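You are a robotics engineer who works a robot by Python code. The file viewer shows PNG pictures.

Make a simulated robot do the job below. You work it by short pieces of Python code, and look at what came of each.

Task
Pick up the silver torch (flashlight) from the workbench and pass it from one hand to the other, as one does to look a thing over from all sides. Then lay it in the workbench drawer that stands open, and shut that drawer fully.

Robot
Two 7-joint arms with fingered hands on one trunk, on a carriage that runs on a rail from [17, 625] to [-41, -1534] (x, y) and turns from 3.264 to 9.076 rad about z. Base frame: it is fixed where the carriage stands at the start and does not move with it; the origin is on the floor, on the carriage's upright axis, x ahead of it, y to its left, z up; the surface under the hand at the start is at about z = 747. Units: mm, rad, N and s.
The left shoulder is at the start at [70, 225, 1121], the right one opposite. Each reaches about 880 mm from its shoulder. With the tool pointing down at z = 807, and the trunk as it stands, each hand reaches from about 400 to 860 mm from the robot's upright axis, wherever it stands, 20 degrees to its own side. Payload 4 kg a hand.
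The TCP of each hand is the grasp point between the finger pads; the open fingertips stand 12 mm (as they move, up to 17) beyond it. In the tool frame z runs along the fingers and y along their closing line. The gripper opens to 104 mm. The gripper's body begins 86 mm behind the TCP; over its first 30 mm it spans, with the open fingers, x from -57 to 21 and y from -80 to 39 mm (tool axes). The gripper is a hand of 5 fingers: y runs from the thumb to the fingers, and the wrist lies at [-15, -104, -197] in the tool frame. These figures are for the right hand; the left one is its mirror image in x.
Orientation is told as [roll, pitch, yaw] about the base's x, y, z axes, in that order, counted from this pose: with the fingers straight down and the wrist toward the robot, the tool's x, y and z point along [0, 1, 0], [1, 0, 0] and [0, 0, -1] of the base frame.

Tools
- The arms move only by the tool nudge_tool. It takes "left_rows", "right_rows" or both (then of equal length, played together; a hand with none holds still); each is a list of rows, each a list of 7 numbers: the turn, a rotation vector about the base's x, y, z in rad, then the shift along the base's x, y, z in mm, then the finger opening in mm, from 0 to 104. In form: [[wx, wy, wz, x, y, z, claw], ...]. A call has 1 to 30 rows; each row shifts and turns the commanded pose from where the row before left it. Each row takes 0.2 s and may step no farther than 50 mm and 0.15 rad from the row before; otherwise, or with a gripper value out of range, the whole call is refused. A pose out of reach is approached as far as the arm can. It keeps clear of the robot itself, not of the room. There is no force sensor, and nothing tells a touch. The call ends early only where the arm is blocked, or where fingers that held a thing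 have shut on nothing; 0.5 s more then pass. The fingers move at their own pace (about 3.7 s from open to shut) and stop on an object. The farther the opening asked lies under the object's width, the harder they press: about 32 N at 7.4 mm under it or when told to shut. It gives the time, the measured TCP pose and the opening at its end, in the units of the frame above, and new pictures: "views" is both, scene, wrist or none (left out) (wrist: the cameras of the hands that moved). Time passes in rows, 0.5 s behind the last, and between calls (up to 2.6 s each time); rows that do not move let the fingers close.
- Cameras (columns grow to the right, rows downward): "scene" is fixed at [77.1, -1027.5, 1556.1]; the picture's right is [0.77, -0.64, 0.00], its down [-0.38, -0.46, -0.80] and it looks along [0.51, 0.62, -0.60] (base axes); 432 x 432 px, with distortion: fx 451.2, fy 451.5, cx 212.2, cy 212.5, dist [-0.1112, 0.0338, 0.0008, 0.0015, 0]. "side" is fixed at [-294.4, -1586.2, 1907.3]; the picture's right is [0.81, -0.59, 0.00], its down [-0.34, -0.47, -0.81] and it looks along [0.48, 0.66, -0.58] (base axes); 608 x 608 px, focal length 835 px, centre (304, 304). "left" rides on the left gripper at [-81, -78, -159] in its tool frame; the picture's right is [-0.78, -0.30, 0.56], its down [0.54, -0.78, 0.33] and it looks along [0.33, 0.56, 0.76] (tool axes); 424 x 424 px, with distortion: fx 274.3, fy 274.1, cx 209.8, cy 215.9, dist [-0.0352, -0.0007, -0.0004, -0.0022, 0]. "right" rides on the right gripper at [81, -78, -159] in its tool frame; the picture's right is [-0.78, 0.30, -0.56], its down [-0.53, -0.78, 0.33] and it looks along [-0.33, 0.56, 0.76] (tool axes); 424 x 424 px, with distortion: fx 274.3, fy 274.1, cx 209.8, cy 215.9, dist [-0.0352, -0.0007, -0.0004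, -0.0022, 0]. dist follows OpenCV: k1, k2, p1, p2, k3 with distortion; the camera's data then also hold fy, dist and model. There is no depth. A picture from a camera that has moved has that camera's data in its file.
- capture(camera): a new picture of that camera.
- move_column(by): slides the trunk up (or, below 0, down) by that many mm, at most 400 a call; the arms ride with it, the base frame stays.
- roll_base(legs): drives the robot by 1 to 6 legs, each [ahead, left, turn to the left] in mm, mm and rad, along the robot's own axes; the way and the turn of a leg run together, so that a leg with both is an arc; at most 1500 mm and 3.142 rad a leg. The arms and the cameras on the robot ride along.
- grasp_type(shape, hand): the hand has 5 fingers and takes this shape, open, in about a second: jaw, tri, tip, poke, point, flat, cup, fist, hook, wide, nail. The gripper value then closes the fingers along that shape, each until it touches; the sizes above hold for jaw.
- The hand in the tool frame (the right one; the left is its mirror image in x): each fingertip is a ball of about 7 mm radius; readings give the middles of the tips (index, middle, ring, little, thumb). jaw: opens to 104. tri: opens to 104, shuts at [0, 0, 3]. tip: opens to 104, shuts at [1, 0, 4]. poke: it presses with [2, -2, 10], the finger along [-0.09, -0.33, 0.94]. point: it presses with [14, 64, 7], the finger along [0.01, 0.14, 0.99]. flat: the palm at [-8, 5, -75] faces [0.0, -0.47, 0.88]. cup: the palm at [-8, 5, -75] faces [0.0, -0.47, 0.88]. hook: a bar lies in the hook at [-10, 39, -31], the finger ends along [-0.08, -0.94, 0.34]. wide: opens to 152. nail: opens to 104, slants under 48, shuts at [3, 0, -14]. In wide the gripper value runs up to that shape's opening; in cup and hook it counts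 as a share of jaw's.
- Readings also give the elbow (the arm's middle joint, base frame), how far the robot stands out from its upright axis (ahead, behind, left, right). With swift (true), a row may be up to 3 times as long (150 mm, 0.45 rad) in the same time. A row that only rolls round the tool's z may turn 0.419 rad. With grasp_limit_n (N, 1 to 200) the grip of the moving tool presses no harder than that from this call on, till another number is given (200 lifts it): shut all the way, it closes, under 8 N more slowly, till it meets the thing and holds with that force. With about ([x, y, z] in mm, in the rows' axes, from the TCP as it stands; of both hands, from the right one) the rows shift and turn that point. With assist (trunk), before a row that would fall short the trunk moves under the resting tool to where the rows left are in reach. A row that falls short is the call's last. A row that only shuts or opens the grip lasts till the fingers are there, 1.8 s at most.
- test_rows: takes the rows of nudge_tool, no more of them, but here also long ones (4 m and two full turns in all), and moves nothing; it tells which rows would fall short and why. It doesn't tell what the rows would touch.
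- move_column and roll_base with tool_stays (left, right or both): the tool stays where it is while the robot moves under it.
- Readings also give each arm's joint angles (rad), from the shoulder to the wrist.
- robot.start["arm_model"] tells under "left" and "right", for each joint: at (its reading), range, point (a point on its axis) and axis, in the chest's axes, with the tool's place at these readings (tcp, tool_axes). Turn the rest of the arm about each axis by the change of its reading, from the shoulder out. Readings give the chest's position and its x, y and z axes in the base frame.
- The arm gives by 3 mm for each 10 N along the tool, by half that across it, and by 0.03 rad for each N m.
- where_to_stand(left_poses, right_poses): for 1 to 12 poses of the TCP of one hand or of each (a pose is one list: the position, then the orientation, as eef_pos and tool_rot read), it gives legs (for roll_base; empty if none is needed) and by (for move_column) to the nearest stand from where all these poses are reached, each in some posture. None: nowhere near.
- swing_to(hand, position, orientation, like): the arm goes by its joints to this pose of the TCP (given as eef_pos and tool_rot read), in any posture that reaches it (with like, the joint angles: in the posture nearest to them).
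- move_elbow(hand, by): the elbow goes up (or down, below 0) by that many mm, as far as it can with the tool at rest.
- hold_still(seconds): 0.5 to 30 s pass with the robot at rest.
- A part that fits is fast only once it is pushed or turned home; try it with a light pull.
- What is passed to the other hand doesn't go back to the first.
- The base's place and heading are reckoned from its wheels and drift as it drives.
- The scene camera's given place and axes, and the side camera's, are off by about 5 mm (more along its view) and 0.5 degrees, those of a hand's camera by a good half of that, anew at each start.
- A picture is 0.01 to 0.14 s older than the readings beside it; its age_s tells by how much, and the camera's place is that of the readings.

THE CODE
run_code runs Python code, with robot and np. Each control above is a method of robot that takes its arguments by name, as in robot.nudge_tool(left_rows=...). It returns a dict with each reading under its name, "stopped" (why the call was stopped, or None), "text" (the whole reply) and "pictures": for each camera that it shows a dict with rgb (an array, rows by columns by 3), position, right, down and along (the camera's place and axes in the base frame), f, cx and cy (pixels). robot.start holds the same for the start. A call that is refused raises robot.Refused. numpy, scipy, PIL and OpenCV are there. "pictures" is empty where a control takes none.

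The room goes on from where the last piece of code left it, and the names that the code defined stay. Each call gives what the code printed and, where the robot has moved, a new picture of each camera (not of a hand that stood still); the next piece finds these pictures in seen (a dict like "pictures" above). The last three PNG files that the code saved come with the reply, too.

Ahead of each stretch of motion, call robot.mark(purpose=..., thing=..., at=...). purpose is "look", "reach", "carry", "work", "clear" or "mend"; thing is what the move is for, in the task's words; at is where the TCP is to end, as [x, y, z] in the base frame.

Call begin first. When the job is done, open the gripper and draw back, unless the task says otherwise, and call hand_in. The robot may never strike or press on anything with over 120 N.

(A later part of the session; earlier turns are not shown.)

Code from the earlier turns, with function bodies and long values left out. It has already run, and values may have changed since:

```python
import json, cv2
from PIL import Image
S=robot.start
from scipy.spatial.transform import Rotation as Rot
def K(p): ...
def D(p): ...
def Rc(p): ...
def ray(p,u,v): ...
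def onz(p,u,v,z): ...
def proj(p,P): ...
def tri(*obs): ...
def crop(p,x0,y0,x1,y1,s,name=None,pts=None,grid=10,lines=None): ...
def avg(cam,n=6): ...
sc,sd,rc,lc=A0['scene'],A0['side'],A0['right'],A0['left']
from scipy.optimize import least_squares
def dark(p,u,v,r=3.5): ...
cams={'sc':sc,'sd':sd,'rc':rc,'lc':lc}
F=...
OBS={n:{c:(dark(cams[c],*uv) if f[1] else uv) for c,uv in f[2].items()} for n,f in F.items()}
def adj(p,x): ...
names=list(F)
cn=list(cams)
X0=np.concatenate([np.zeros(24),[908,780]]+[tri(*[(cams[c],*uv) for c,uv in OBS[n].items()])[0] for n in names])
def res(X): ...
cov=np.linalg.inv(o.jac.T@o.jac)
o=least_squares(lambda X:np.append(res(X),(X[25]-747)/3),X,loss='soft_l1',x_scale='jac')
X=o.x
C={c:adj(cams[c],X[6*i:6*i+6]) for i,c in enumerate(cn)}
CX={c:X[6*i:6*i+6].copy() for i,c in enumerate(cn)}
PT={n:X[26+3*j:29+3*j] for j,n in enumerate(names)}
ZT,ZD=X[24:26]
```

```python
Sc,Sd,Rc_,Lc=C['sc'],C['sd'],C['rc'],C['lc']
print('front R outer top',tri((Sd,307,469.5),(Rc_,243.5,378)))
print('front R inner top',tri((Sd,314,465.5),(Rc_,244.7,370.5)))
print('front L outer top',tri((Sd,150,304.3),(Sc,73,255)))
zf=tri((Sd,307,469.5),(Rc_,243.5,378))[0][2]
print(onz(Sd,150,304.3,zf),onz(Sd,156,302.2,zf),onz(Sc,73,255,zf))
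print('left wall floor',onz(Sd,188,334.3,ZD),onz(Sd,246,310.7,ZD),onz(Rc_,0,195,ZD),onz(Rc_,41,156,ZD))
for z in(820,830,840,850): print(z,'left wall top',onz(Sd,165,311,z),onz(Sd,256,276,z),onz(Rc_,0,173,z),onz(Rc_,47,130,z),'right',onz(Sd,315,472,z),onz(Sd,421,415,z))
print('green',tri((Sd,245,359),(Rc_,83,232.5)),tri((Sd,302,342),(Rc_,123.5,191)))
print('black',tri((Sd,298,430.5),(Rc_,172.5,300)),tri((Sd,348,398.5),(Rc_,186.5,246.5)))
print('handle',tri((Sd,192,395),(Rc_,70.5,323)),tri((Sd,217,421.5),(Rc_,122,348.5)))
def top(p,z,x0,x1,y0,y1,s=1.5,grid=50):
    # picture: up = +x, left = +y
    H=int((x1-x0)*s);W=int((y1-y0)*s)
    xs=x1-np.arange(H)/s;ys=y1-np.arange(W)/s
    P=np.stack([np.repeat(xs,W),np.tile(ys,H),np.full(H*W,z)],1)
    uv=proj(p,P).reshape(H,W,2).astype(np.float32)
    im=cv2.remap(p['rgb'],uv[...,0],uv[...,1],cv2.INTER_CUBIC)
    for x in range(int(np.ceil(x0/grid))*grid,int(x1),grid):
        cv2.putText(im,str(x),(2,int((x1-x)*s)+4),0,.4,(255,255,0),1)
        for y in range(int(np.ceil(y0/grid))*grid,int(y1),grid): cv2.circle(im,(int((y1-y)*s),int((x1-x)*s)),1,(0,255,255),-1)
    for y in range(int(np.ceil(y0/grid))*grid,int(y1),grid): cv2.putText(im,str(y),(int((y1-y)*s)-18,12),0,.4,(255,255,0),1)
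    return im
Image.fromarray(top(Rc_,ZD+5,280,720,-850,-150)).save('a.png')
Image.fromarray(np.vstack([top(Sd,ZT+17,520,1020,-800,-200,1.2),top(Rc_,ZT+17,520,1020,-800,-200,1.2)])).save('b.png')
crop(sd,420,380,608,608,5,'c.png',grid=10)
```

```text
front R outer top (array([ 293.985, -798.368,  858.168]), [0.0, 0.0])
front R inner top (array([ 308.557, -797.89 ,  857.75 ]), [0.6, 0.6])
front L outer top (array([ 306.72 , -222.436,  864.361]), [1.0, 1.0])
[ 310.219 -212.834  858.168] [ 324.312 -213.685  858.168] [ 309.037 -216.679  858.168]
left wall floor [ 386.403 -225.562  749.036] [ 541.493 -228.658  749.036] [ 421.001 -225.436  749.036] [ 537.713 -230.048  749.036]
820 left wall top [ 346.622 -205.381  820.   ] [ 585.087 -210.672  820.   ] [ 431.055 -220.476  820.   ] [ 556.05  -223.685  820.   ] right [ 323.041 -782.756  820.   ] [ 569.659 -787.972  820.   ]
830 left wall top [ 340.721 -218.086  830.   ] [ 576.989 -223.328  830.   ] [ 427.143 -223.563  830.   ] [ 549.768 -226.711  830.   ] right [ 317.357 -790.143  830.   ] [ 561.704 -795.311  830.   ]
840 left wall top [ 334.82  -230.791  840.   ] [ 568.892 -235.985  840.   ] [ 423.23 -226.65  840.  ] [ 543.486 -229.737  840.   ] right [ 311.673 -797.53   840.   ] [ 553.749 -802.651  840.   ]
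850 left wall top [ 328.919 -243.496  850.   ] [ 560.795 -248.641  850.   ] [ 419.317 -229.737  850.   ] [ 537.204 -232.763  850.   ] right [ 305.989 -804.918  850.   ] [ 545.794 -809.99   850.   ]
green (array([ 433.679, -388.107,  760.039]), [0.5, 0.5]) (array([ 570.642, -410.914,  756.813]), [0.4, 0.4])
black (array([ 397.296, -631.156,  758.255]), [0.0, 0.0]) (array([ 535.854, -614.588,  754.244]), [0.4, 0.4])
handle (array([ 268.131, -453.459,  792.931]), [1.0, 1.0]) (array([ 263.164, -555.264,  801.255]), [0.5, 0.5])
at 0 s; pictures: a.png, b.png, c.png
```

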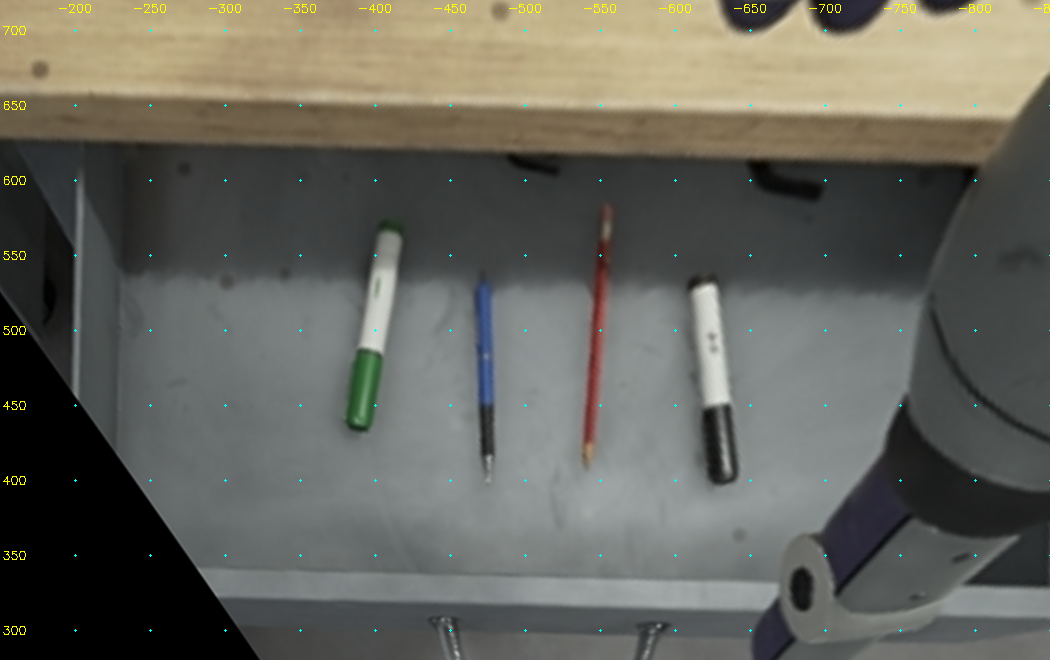

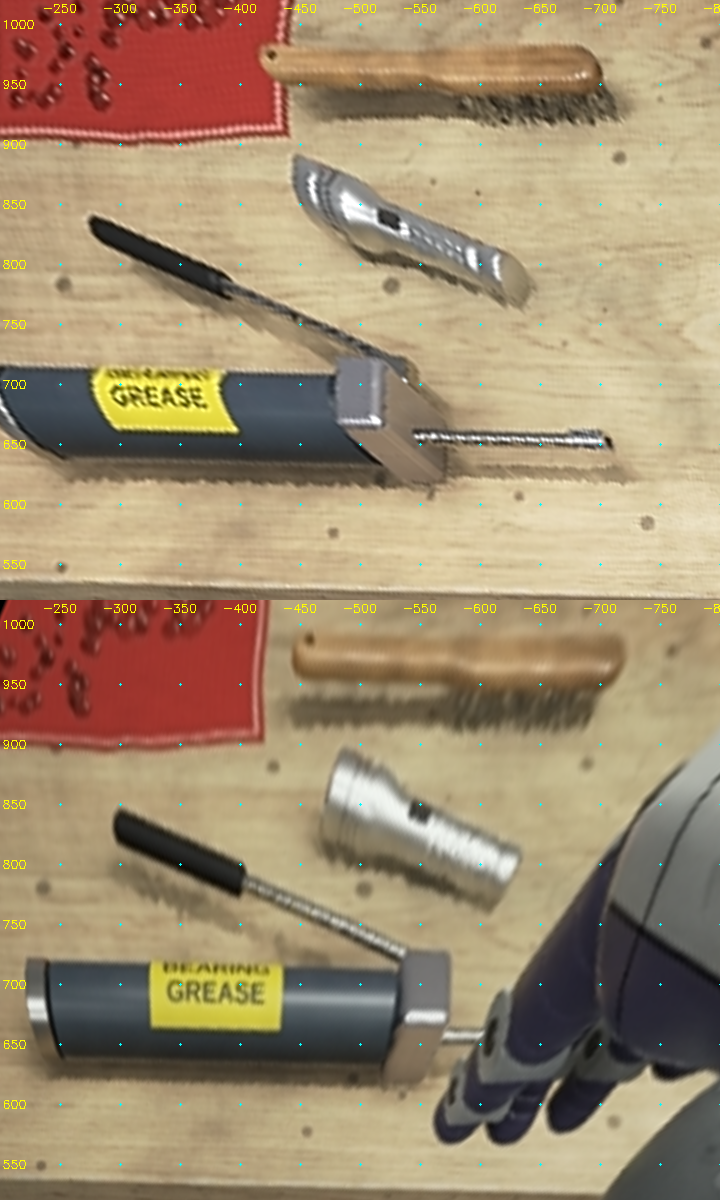

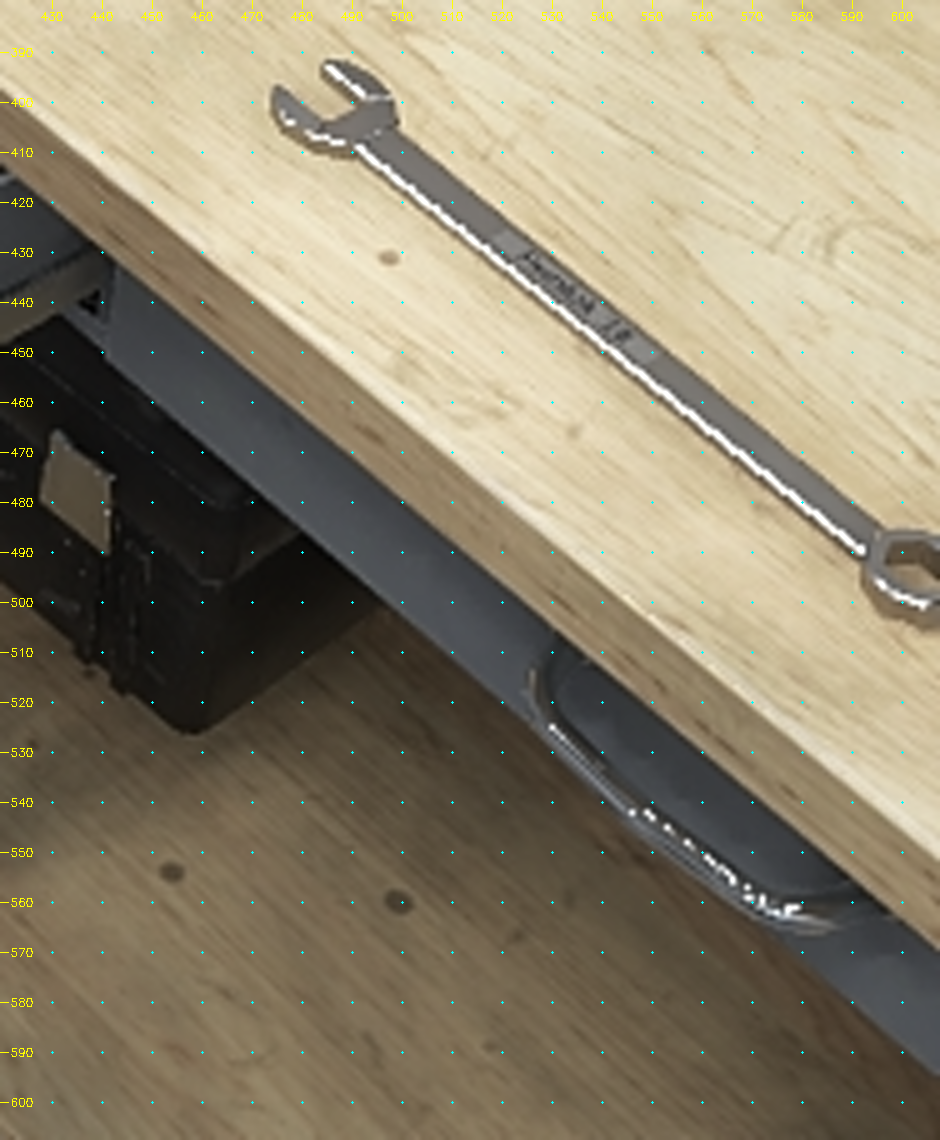

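```python
def raydist(p,uv,a,d):
    o,r=ray(p,*uv);n=np.cross(r,d);n/=np.linalg.norm(n);return abs((o-a)@n)
c1=lambda X_,Y_:(290+(X_+.5)/11-.5,170+(Y_+.5)/11-.5)
c2=lambda X_,Y_:(395+(X_+.5)/11-.5,225+(Y_+.5)/11-.5)
c3=lambda X_,Y_:(195+(X_+.5)/11-.5,85+(Y_+.5)/11-.5)
tail=tri((Sc,*c1(630,730)),(Sd,*c2(595,748)),(Rc_,*c3(635,758)))
head=tri((Sc,*c1(262,285)),(Sd,*c2(268,270)),(Rc_,*c3(252,178)))
print(tail,head,np.linalg.norm(tail[0]-head[0]))
def torch_lines(p,t,d,prof):
    d=d/np.linalg.norm(d);e1=np.cross(d,[0.01,0.02,1]);e1/=np.linalg.norm(e1);e2=np.cross(d,e1);th=np.linspace(0,2*np.pi,40)
    return [proj(p,t+d*s+r*(np.outer(np.cos(th),e1)+np.outer(np.sin(th),e2))) for s,r in prof]
T0=tail[0];Dt=head[0]-tail[0];L=np.linalg.norm(Dt);Dt/=L
prof=[(0,16),(18,16),(55,15),(95,15),(125,22),(L,23)]
def show(T0,Dt,prof):
    a=crop(sc,295,180,360,245,9,lines=torch_lines(Sc,T0,Dt,prof))
    b=crop(sd,400,237,465,302,9,lines=torch_lines(Sd,T0,Dt,prof))
    c=crop(rc,200,92,265,157,9,lines=torch_lines(Rc_,T0,Dt,prof))
    Image.fromarray(np.hstack([a,b,c])).save('a.png')
show(T0,Dt,prof)
```

```text
(array([ 789.776, -624.101,  916.181]), [1.5, 1.3, 2.7]) (array([ 847.035, -474.816,  925.362]), [1.9, 1.9, 0.6]) 160.15276051709168
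at 0 s; pictures: a.png
```

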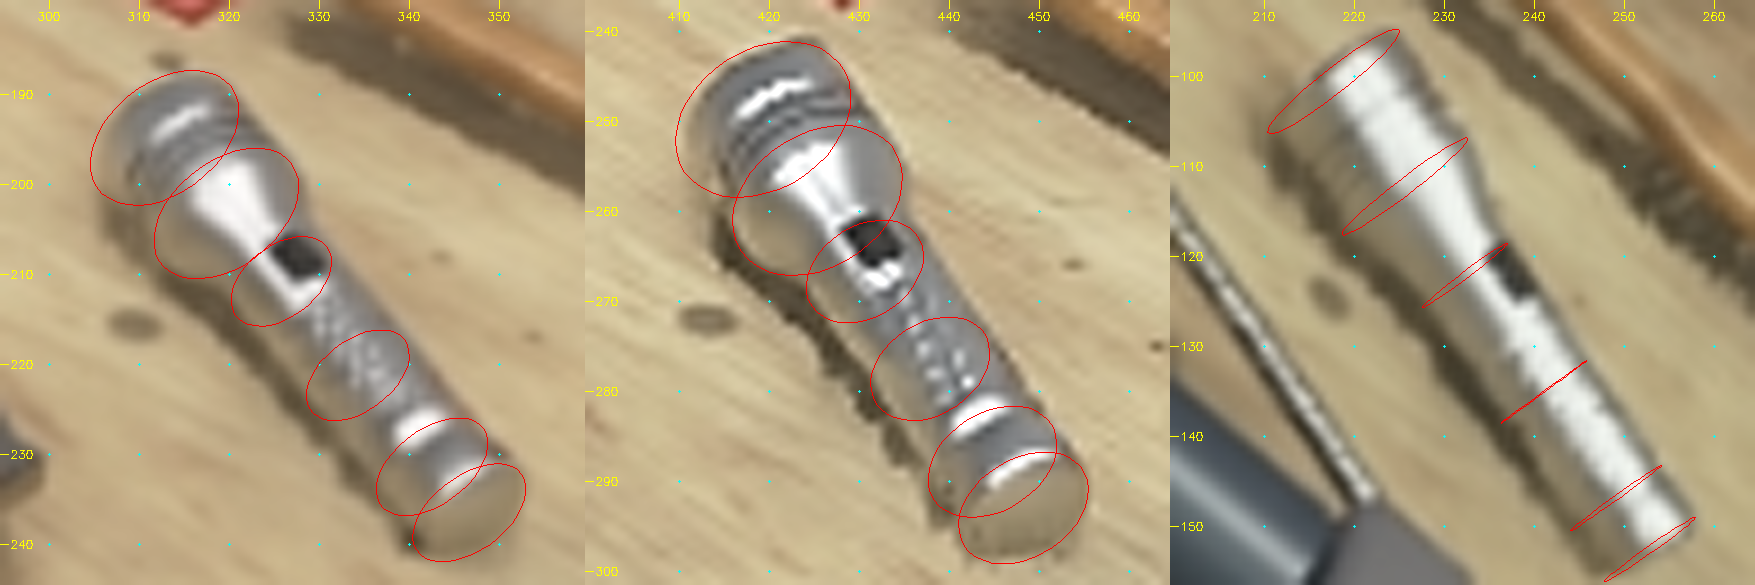

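```python
AM=S['arm_model']
R0=np.array([[0,1,0],[1,0,0],[0,0,-1.]]).T
def Rtool(rpy): return Rot.from_euler('xyz',rpy).as_matrix()@R0
def rpy_of(R): return Rot.from_matrix(R@R0.T).as_euler('xyz')
def Rz(a): return Rot.from_rotvec([0,0,a]).as_matrix()
def Rx(a): return Rot.from_rotvec([a,0,0]).as_matrix()
def Ry(a): return Rot.from_rotvec([0,a,0]).as_matrix()
def rod(a,t):
    Kx=np.array([[0,-a[2],a[1]],[a[2],0,-a[0]],[-a[1],a[0],0]]);return np.eye(3)+np.sin(t)*Kx+(1-np.cos(t))*Kx@Kx
def fk(h,q):
    m=AM[h];R=np.eye(3);t=np.zeros(3);pts=[]
    for i in range(7):
        p=np.array(m['point'][i]);a=np.array(m['axis'][i]);a=a/np.linalg.norm(a)
        pts.append(R@p+t);Ri=rod(a,q[i]-m['at'][i]);t=t+R@(p-Ri@p);R=R@Ri
    return R@np.array(m['tcp'])+t,R@np.array(m['tool_axes']).T,np.array(pts)
def ik(h,P,R,chest,th,q0,w=0.3):
    Pc=Rz(-th)@(np.array(P)-chest);Rc2=Rz(-th)@R;rg=np.array(AM[h]['range'])
    def f(q):
        p,r,_=fk(h,q);return np.concatenate([p-Pc,300*Rot.from_matrix(r@Rc2.T).as_rotvec(),w*(q-q0), 0.5*((q-rg.mean(1))/(rg[:,1]-rg[:,0])*2)**5])
    o=least_squares(f,np.clip(q0,rg[:,0]+1e-3,rg[:,1]-1e-3),bounds=(rg[:,0],rg[:,1]),max_nfev=60)
    return o.x,np.linalg.norm(o.fun[:6]),Rz(th)@fk(h,o.x)[2][3]+chest
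T0=np.array([790,-623.5,918.]);Hd=np.array([847,-476.5,924.5]);Dt=(Hd-T0)/np.linalg.norm(Hd-T0)
yawT=-np.arctan2(Dt[0],Dt[1]);print(yawT)
print('bench edge',onz(Sd,430,405,ZT),onz(Sd,600,543.5,ZT),PT['c1'])
zb=None
o_,d_=ray(Sd,307,514.5); t_=(294-o_[0])/d_[0]; print('front bottom',o_+d_*t_); zb=(o_+d_*t_)[2]
print('neighbour bottom',onz(Sd,441,450.5,zb),onz(Sd,500,501.5,zb),onz(Sd,600,588,zb))
pick=list(T0+Dt*62)+[0,0,yawT]; pickH=list(T0+Dt*138)+[0,0,yawT]
for pk in(pick,pickH):
    r=robot.where_to_stand(right_poses=[pk,[450,-400,1080,np.pi/2,0,0],[285,-640,795,0,-0.9,0],[560,-647,795,0,-0.9,0]],left_poses=[[450,-400,1160,-np.pi/2,0,0],[430,-305,768,0,0,-np.pi/2],[430,-305,950,0,0,-np.pi/2],[430,-305,950,0,0,-np.pi/2]])
    print(r['text'])
```

```text
-0.36990606745655763
bench edge [ 534.708 -838.923  901.984] [  526.611 -1206.894   901.984] [ 554.084 -119.373  901.946]
front bottom [ 294.    -798.149  743.956]
neighbour bottom [ 592.997 -827.427  743.956] [ 588.84  -981.917  743.956] [  582.803 -1202.942   743.956]
legs: [[-5.4, -205.0, 0.0], [0.0, 0.0, 0.262]]
by: 0.0
legs: [[-5.4, -205.0, 0.0], [0.0, 0.0, 0.262]]
by: 0.0
at 0 s; pictures: scene, side
```

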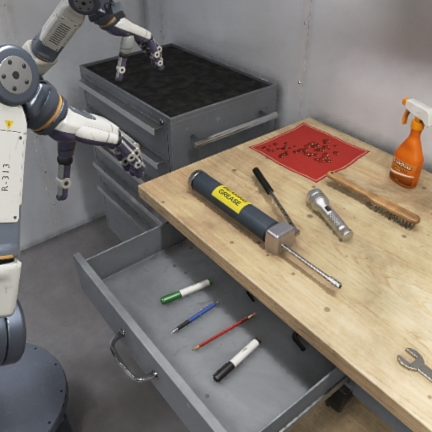

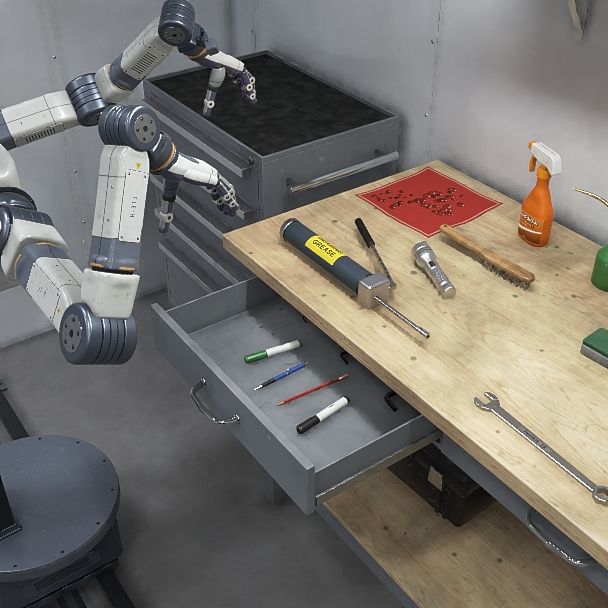

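```python
def interp(Pa,Ra,Pb,Rb,n):
    w=Rot.from_matrix(Rb@Ra.T).as_rotvec()
    return [(np.array(Pa)+(np.array(Pb)-Pa)*t,Rot.from_rotvec(w*t).as_matrix()@Ra) for t in np.arange(1,n+1)/n]
def follow(h,way,chest,th,q,n=5,verbose=True):
    p,r,_=fk(h,q);P=Rz(th)@p+chest;R=Rz(th)@r;rg=np.array(AM[h]['range'])
    for name,Pb,Rb in way:
        worst=0;mm=9
        for p,r in interp(P,R,Pb,Rb,n):
            q,e,el=ik(h,p,r,chest,th,q);worst=max(worst,e)
        mm=np.minimum(q-rg[:,0],rg[:,1]-q)
        print('  ',h,name,'err %.1f'%worst,'q',np.round(q,2),'margin %.2f j%d'%(mm.min(),mm.argmin()),'elbow',np.round(el))
        P,R=np.array(Pb,float),Rb
    return q
for y,th in[(-300,0.26),(-380,0.26)]:
    ch=np.array([0.0269*y,y,1121.]);print(y,th)
    Hp=ch+Rz(th)@np.array([500,0,-40])
    follow('right',[('pre',T0+Dt*138+[-10,0,100],Rtool([0,0,yawT])),('pick',T0+Dt*138,Rtool([0,0,yawT])),('lift',T0+Dt*138+[-10,0,100],Rtool([0,0,yawT])),
      ('pass',Hp+[0,0,40],Rtool([np.pi/2,0,th-0.2])),('away',Hp+Rz(th)@[-30,-150,40],Rtool([np.pi/2,0,th-0.2])),('push0',[275,-640,790],Rtool([0,-1.1,0])),('push1',[585,-648,790],Rtool([0,-1.1,0]))],ch,th,np.array(AM['right']['at']))
    follow('left',[('pre',Hp+Rz(th)@[-30,150,-40],Rtool([-np.pi/2,0,th+0.2])),('pass',Hp+[0,0,-40],Rtool([-np.pi/2,0,th+0.2])),('over',[440,-305,960],Rtool([0,0,-np.pi/2])),('place',[440,-305,768],Rtool([0,0,-np.pi/2])),('over',[440,-305,960],Rtool([0,0,-np.pi/2])),('push0',[285,-380,790],Rtool([0,-1.1,-0.3])),('push1',[592,-388,790],Rtool([0,-1.1,-0.3]))],ch,th,np.array(AM['left']['at']))
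```

```text
-300 0.26
   right pre err 4.4 q [-1.15  2.57  0.94  0.89  1.57 -1.08  0.96] margin 0.00 j0 elbow [ 426. -595. 1230.]
   right pick err 27.0 q [-1.15  2.57  0.64  1.05  1.62 -0.79  1.16] margin 0.00 j0 elbow [ 426. -599. 1225.]
   right lift err 20.5 q [-1.15  2.57  0.94  0.89  1.57 -1.08  0.96] margin 0.00 j0 elbow [ 426. -595. 1230.]
   right pass err 62.8 q [-1.15  2.17  1.29  2.32  0.37 -0.54  3.  ] margin 0.00 j6 elbow [ 372. -712. 1200.]
   right away err 54.4 q [-1.15  1.63  1.15  2.4   0.15 -0.16  3.  ] margin 0.00 j6 elbow [ 242. -817. 1129.]
   right push0 err 48.8 q [-0.93 -0.4   0.84  2.06  2.63 -0.93 -2.22] margin 0.00 j1 elbow [-153. -448.  921.]
   right push1 err 0.0 q [-0.22  0.04  0.67  1.79  2.05 -0.4  -1.83] margin 0.44 j1 elbow [  66. -539.  787.]
   left pre err 0.0 q [-0.04  0.89 -0.02  2.35  1.19 -0.42  1.41] margin 0.16 j3 elbow [-55. 194. 907.]
   left pass err 0.0 q [ 0.26  0.31 -0.38  2.29  0.56 -0.79  1.57] margin 0.22 j3 elbow [ 76.  56. 811.]
   left over err 0.0 q [ 1.29  0.17 -1.13  1.66  1.58 -1.39 -0.42] margin 0.57 j1 elbow [ 308.   57. 1035.]
   left place err 0.0 q [ 1.06  0.22 -1.4   1.56  1.44 -1.07 -0.63] margin 0.62 j1 elbow [274.  64. 961.]
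   left over err 0.0 q [ 1.41  0.21 -1.27  1.66  1.7  -1.26 -0.43] margin 0.61 j1 elbow [ 310.   73. 1073.]
   left push0 err 0.0 q [-0.24  0.24 -1.29  1.9  -1.96 -0.74  1.71] margin 0.61 j3 elbow [-86. -23. 794.]
   left push1 err 0.0 q [ 0.52 -0.08 -1.25  1.23 -1.51 -0.66  1.95] margin 0.32 j1 elbow [180. -64. 831.]
-380 0.26
   right pre err 37.1 q [-1.15  2.57  1.04  1.06  1.42 -1.12  1.16] margin 0.00 j1 elbow [ 423. -674. 1232.]
   right pick err 59.1 q [-1.15  2.57  0.77  1.18  1.45 -0.86  1.34] margin 0.00 j0 elbow [ 424. -677. 1227.]
   right lift err 52.9 q [-1.15  2.57  1.04  1.06  1.42 -1.12  1.16] margin 0.00 j0 elbow [ 423. -674. 1232.]
   right pass err 62.8 q [-1.15  2.17  1.29  2.32  0.37 -0.54  3.  ] margin 0.00 j0 elbow [ 369. -792. 1200.]
   right away err 54.4 q [-1.15  1.63  1.15  2.4   0.15 -0.16  3.  ] margin 0.00 j6 elbow [ 239. -897. 1129.]
   right push0 err 61.2 q [-1.15 -0.32  0.42  2.15 -0.2   0.81  0.43] margin 0.00 j0 elbow [-190. -557.  972.]
   right push1 err 0.0 q [-0.32  0.13  0.34  1.87  0.06  0.15  0.17] margin 0.53 j1 elbow [  42. -651.  796.]
   left pre err 0.0 q [-0.04  0.91 -0.03  2.35  1.18 -0.4   1.43] margin 0.16 j3 elbow [-58. 118. 912.]
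   left pass err 0.0 q [ 0.27  0.32 -0.38  2.29  0.55 -0.78  1.58] margin 0.22 j3 elbow [ 74. -22. 812.]
   left over err 0.0 q [ 1.25  0.35 -1.06  1.72  1.66 -1.45 -0.54] margin 0.56 j5 elbow [ 276.   32. 1029.]
   left place err 0.0 q [ 1.04  0.4  -1.33  1.62  1.52 -1.12 -0.77] margin 0.80 j1 elbow [240.  37. 962.]
   left over err 0.0 q [ 1.39  0.41 -1.23  1.72  1.78 -1.3  -0.56] margin 0.70 j5 elbow [ 275.   50. 1070.]
   left push0 err 0.0 q [-0.73  0.1  -0.65  2.05 -0.16  0.35 -0.2 ] margin 0.42 j0 elbow [-213. -180.  857.]
   left push1 err 0.0 q [ 0.15 -0.18 -0.59  1.38  0.29  0.15 -0.36] margin 0.22 j1 elbow [  83. -196.  795.]
at 0 s; pictures: none, as the robot has not moved
```

```python
def rows_between(Pa,Ra,way):
    rows=[];P=np.array(Pa,float);R=Ra
    for Pb,Rb,g in way:
        rows.append([float(v) for v in list(Rot.from_matrix(Rb@R.T).as_rotvec())+list(np.array(Pb)-P)+[g]]);P=np.array(Pb,float);R=Rb
    return rows
def cur(r,h): return np.array(r[h+'_eef_pos']),Rtool(r[h+'_tool_rot'])
def emu(way,y,th):
    b=np.array([0.0269*y,y,0]);return [(Rz(-th)@(np.array(P)-b),Rz(-th)@R,g) for P,R,g in way]
for y,th in[(-300,0.26),(-380,0.26)]:
    ch=np.array([0.0269*y,y,1121.]);Hp=ch+Rz(th)@np.array([520,0,-40])
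    way=[(T0+Dt*138+[-10,0,100],Rtool([0,0,yawT]),70),(T0+Dt*138,Rtool([0,0,yawT]),70),(T0+Dt*138+[-10,0,100],Rtool([0,0,yawT]),70),
      (Hp+[0,0,40],Rtool([np.pi/2,0,th-0.2]),70),(Hp+Rz(th)@[-30,-150,40],Rtool([np.pi/2,0,th-0.2]),70),([275,-640,790],Rtool([0,-1.1,0]),70),([585,-648,790],Rtool([0,-1.1,0]),70)]
    for n in(2,7):
        r=robot.test_rows(right_rows=rows_between(*cur(S,'right'),emu(way[:n],y,th)))
        print({k:v for k,v in r.items() if k!='pictures'})
```

```text
{'stopped': None, 'text': 'right hand would fall short: row 1, 2 (row 1: joint 1, 2 at its end (1 is at the shoulder); short by 5.0 mm and 0.0 rad; another posture of the arm reaches the last pose; with assist the robot looks for a place from which the rows are in reach)\nright fingertips at the last pose, as now bent (base frame): [[820.0, -436.0, 920.0], [810.0, -450.0, 919.0], [800.0, -464.0, 923.0], [790.0, -475.0, 942.0], [722.0, -372.0, 921.0]]', 'right hand would fall short': 'row 1, 2 (row 1: joint 1, 2 at its end (1 is at the shoulder); short by 5.0 mm and 0.0 rad; another posture of the arm reaches the last pose; with assist the robot looks for a place from which the rows are in reach)', 'right fingertips at the last pose, as now bent (base frame)': [[820.0, -436.0, 920.0], [810.0, -450.0, 919.0], [800.0, -464.0, 923.0], [790.0, -475.0, 942.0], [722.0, -372.0, 921.0]]}
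{'stopped': None, 'text': 'right hand would fall short: row 1, 2, 3, 4, 5, 6, 7 (row 1: joint 1, 2 at its end (1 is at the shoulder); short by 5.0 mm and 0.0 rad; another posture of the arm reaches the last pose; with assist the robot looks for a place from which the rows are in reach)\nright fingertips at the last pose, as now bent (base frame): [[513.0, -490.0, 840.0], [510.0, -507.0, 840.0], [502.0, -523.0, 842.0], [481.0, -533.0, 849.0], [459.0, -482.0, 736.0]]', 'right hand would fall short': 'row 1, 2, 3, 4, 5, 6, 7 (row 1: joint 1, 2 at its end (1 is at the shoulder); short by 5.0 mm and 0.0 rad; another posture of the arm reaches the last pose; with assist the robot looks for a place from which the rows are in reach)', 'right fingertips at the last pose, as now bent (base frame)': [[513.0, -490.0, 840.0], [510.0, -507.0, 840.0], [502.0, -523.0, 842.0], [481.0, -533.0, 849.0], [459.0, -482.0, 736.0]]}
{'stopped': None, 'text': 'right hand would fall short: row 1, 2 (row 1: joint 1, 2 at its end (1 is at the shoulder); short by 45.0 mm and 0.052 rad; another posture of the arm reaches the last pose; with assist the robot looks for a place from which the rows are in reach)\nright fingertips at the last pose, as now bent (base frame): [[842.0, -359.0, 920.0], [833.0, -373.0, 919.0], [823.0, -387.0, 923.0], [813.0, -398.0, 942.0], [744.0, -295.0, 921.0]]', 'right hand would fall short': 'row 1, 2 (row 1: joint 1, 2 at its end (1 is at the shoulder); short by 45.0 mm and 0.052 rad; another posture of the arm reaches the last pose; with assist the robot looks for a place from which the rows are in reach)', 'right fingertips at the last pose, as now bent (base frame)': [[842.0, -359.0, 920.0], [833.0, -373.0, 919.0], [823.0, -387.0, 923.0], [813.0, -398.0, 942.0], [744.0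, -295.0, 921.0]]}
{'stopped': None, 'text': 'right hand would fall short: row 1, 2, 3, 4, 5, 6, 7 (row 1: joint 1, 2 at its end (1 is at the shoulder); short by 45.0 mm and 0.052 rad; another posture of the arm reaches the last pose; with assist the robot looks for a place from which the rows are in reach)\nright fingertips at the last pose, as now bent (base frame): [[536.0, -414.0, 840.0], [533.0, -430.0, 840.0], [525.0, -446.0, 842.0], [504.0, -456.0, 849.0], [482.0, -406.0, 736.0]]', 'right hand would fall short': 'row 1, 2, 3, 4, 5, 6, 7 (row 1: joint 1, 2 at its end (1 is at the shoulder); short by 45.0 mm and 0.052 rad; another posture of the arm reaches the last pose; with assist the robot looks for a place from which the rows are in reach)', 'right fingertips at the last pose, as now bent (base frame)': [[536.0, -414.0, 840.0], [533.0, -430.0, 840.0], [525.0, -446.0, 842.0], [504.0, -456.0, 849.0], [482.0, -406.0, 736.0]]}
at 0 s; pictures: scene, side
```

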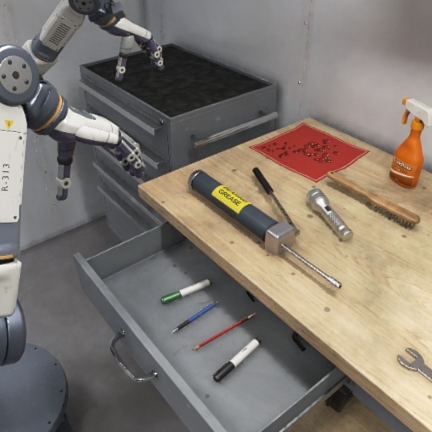

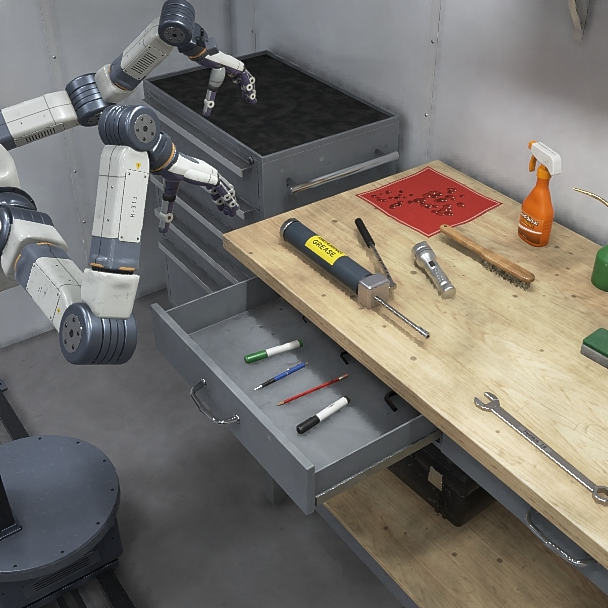

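```python
def emu(way,y,th,dz=0):
    b=np.array([0.0269*y,y,dz]);return [(Rz(-th)@(np.array(P)-b),Rz(-th)@R,g) for P,R,g in way]
y,th=-320,0.26
for dz in(0,100,160):
  ch=np.array([0.0269*y,y,1121.+dz]);Hp=ch+Rz(th)@np.array([520,0,-60])
  way=[(T0+Dt*138+[-10,0,100],Rtool([0,0,yawT]),70),(T0+Dt*138,Rtool([0,0,yawT]),70),(T0+Dt*138+[-10,0,100],Rtool([0,0,yawT]),70),
      (Hp+[0,0,40],Rtool([np.pi/2,0,th-0.2]),70),(Hp+Rz(th)@[-30,-150,40],Rtool([np.pi/2,0,th-0.2]),70),([275,-640,790],Rtool([0,-1.1,0]),70),([585,-648,790],Rtool([0,-1.1,0]),70)]
  for via in([],[([420,-450,1090],Rtool([0,-0.4,-0.15]),90)],[([380,-450,1070],Rtool([0,-0.6,0]),90)]):
    r=robot.test_rows(right_rows=rows_between(*cur(S,'right'),via+emu(way,y,th,dz)))
    print(dz,len(via),r['text'].split('\n')[0])
```

```text
0 0 right hand would fall short: row 1, 2, 3, 4, 5, 6, 7 (row 1: joint 1, 2 at its end (1 is at the shoulder); short by 14.0 mm and 0.017 rad; another posture of the arm reaches the last pose; with assist the robot looks for a place from which the rows are in reach)
0 1 right hand would fall short: row 7, 8 (row 7: joint 4 at its end (1 is at the shoulder); short by 409.0 mm and 1.571 rad; another posture of the arm reaches the last pose; with assist the robot looks for a place from which the rows are in reach)
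0 1 right hand would fall short: row 7, 8 (row 7: joint 4 at its end (1 is at the shoulder); short by 409.0 mm and 1.571 rad; another posture of the arm reaches the last pose; with assist the robot looks for a place from which the rows are in reach)
100 0 right hand would fall short: row 1, 2, 3, 4, 5, 6, 7 (row 1: joint 1, 2 at its end (1 is at the shoulder); short by 30.0 mm and 0.035 rad; another posture of the arm reaches the last pose; with assist the robot looks for a place from which the rows are in reach)
100 1 right hand would fall short: row 7, 8 (row 7: joint 4 at its end (1 is at the shoulder); short by 456.0 mm and 1.536 rad; another posture of the arm reaches the last pose; with assist the robot looks for a place from which the rows are in reach)
100 1 right hand would fall short: row 7, 8 (row 7: joint 4 at its end (1 is at the shoulder); short by 457.0 mm and 1.536 rad; another posture of the arm reaches the last pose; with assist the robot looks for a place from which the rows are in reach)
160 0 right hand would fall short: row 1, 2, 3, 4, 5, 6 (row 1: joint 1, 2 at its end (1 is at the shoulder); short by 49.0 mm and 0.052 rad; another posture of the arm reaches the last pose; with assist the robot looks for a place from which the rows are in reach)
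160 1 right hand would fall short: row 7 (row 7: joint 4 at its end (1 is at the shoulder); short by 482.0 mm and 1.501 rad; another posture of the arm reaches the last pose; with assist the robot looks for a place from which the rows are in reach)
160 1 right hand would fall short: row 7 (row 7: joint 4 at its end (1 is at the shoulder); short by 482.0 mm and 1.501 rad; another posture of the arm reaches the last pose; with assist the robot looks for a place from which the rows are in reach)
at 0 s; pictures: scene, side
```

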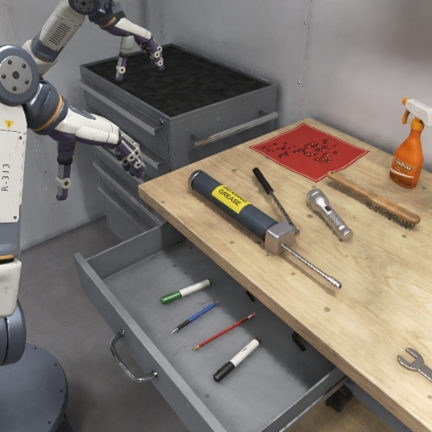

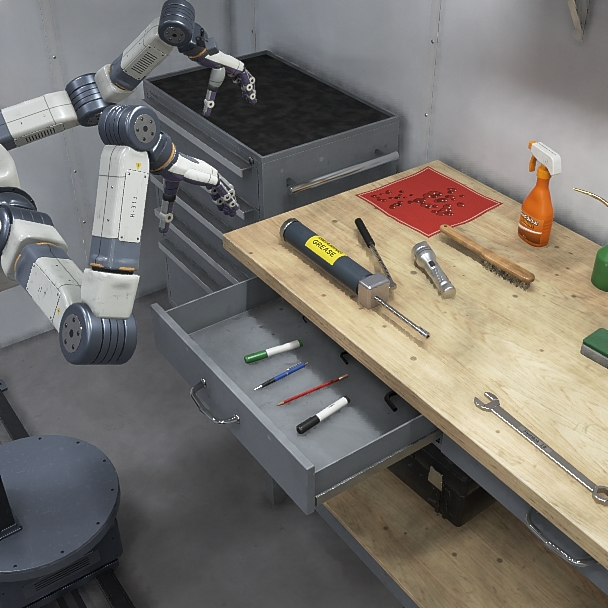

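```python
Pg=T0+Dt*138
robot.mark(purpose='reach',thing='silver torch',at=[float(v) for v in Pg])
r=robot.roll_base(legs=[[-8.6,-320,0],[0,0,0.3]]);print(r['text'])
if not r['stopped']:
    r=robot.move_column(by=140,tool_stays='both');print(r['text'])
```

```text
time_s: 3.5
left_eef_pos: [608.5, -215.3, 1186.8]
left_tool_rot: [0.001, 0.0, 0.292]
left_grip_width: 103.8
left_shape: jaw
left_fingertips: [[-5.1, 58.3, 3.0], [11.7, 59.5, 3.9], [27.9, 60.0, 0.4], [43.4, 56.8, -18.7], [0.0, -58.9, 1.8]]
left_joint angles: [1.703, -0.173, -0.789, 1.04, 0.635, -1.916, 0.822]
left_elbow: [328.8, -59.0, 1181.9]
right_eef_pos: [413.4, -675.1, 1188.9]
right_tool_rot: [-0.001, -0.002, 0.291]
right_grip_width: 103.6
right_shape: jaw
right_fingertips: [[5.8, 58.2, 3.1], [-10.6, 58.9, 3.7], [-28.4, 58.2, 0.4], [-42.7, 57.1, -19.2], [0.2, -60.3, 1.7]]
right_joint angles: [-0.536, 1.47, 1.653, 2.007, 1.744, -2.011, 0.372]
right_elbow: [209.5, -844.1, 1107.6]
trunk travel left (down, up): [-616.0, 324.0]
robot x, y, heading: [-7.5, -320.9, 0.292]
stands out: [696.0, 567.0, 1145.0, 1404.0]
chest position: [-7.4, -318.9, 1120.1]
chest axes: [[0.9582, 0.286, -0.0002], [-0.286, 0.9582, -0.0004], [0.0001, 0.0004, 1.0]]
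time_s: 6.2
left_eef_pos: [608.4, -216.2, 1186.5]
left_tool_rot: [0.001, 0.0, 0.292]
left_grip_width: 103.8
left_shape: jaw
left_fingertips: [[-5.1, 58.3, 3.0], [11.7, 59.5, 3.9], [27.9, 60.0, 0.4], [43.4, 56.8, -18.7], [0.0, -58.9, 1.8]]
left_joint angles: [1.393, -0.077, -0.906, 1.325, 0.546, -1.847, 0.944]
left_elbow: [328.9, -25.1, 1211.1]
right_eef_pos: [413.2, -676.7, 1188.1]
right_tool_rot: [-0.001, -0.002, 0.291]
right_grip_width: 103.6
right_shape: jaw
right_fingertips: [[5.8, 58.2, 3.1], [-10.6, 58.9, 3.7], [-28.4, 58.2, 0.4], [-42.7, 57.1, -19.2], [0.2, -60.3, 1.7]]
right_joint angles: [-0.628, 1.098, 1.464, 2.286, 1.574, -1.778, 0.25]
right_elbow: [138.2, -835.6, 1147.3]
trunk travel left (down, up): [-756.0, 184.0]
robot x, y, heading: [-7.5, -320.9, 0.292]
stands out: [696.0, 567.0, 1145.0, 1404.0]
chest position: [-6.8, -319.0, 1259.1]
chest axes: [[0.9582, 0.2862, -0.0002], [-0.2862, 0.9582, 0.0001], [0.0002, 0.0, 1.0]]
at 6 s; pictures: scene, right, left, side
```

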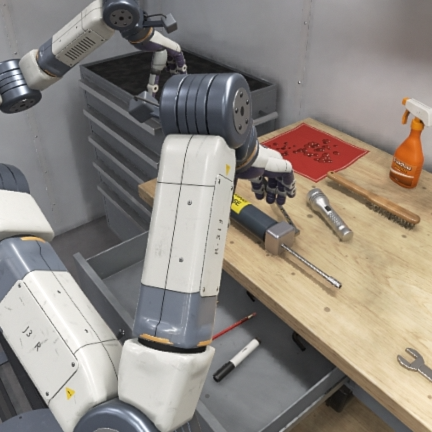

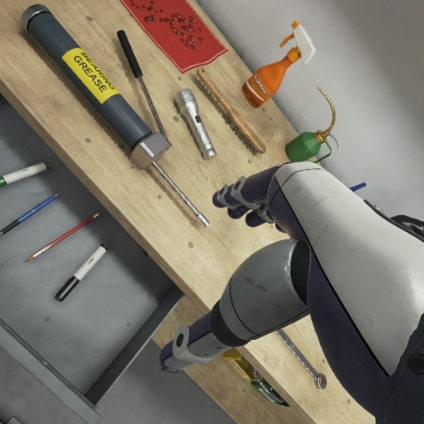

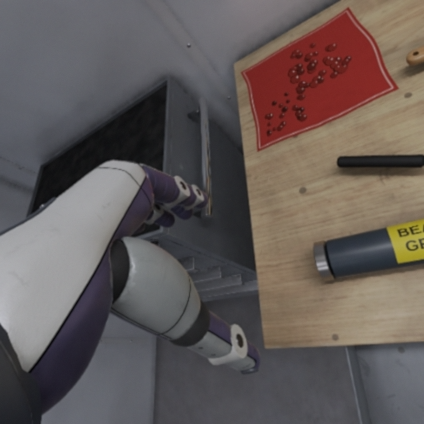

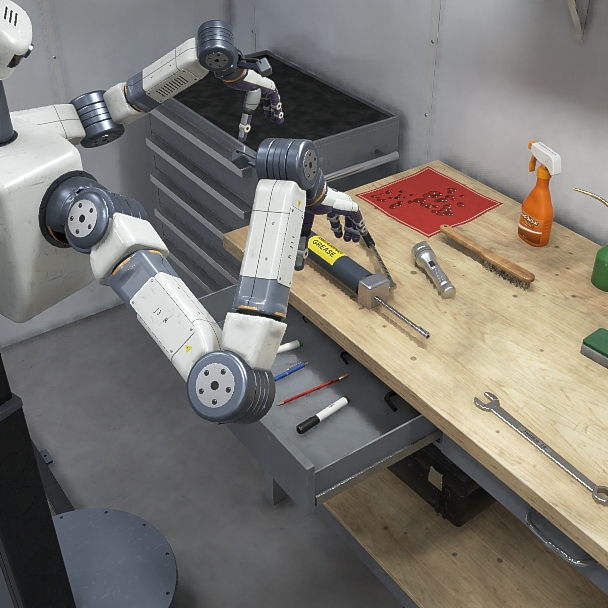

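```python
last=r
# mount corrections in camera axes
MC={h:np.concatenate([Rc(cams[c])@CX[c][:3],Rc(cams[c])@CX[c][3:]]) for h,c in(('right','rc'),('left','lc'))}
def fixh(p,h,m=None):
    m=MC[h] if m is None else m
    return adj(p,np.concatenate([Rc(p).T@m[:3],Rc(p).T@m[3:]]))
A1={c:avg(c) for c in['right','left']}
for h,nm in(('right','a.png'),('left','b.png')):
    p=fixh(A1[h],h);uv=proj(p,np.array(list(PT.values())))
    crop(p,0,0,424,424,3,nm,pts=[q for q in uv if abs(q).max()<500],grid=20)
    for n,q in zip(PT,uv):
        if 5<q[0]<419 and 5<q[1]<419 and n[0] in'kd': print(h,n,q,np.array(dark(p,*q,r=4.5))-q)
```

```text
right k1 [175.686 118.695] [-0.062 -0.306]
right k2 [89.309 18.975] [-0.408 -0.689]
right k4 [ 88.045 140.254] [-0.435 -0.32 ]
right k5 [190.619 244.546] [-0.389  0.033]
right k6 [179.248  78.636] [-0.098 -0.555]
right d1 [ 18.625 108.452] [-6.949 -0.611]
right d2 [ 47.382 319.212] [-0.713 -0.119]
left k2 [302.152 189.963] [0.211 0.224]
left k3 [334.512 336.459] [0.192 0.591]
left k6 [407.327  94.595] [0.297 0.187]
left d1 [369.208 304.804] [-6.433  1.374]
left d3 [398.865 344.966] [1.078 1.311]
at 6 s; pictures: a.png, b.png
```

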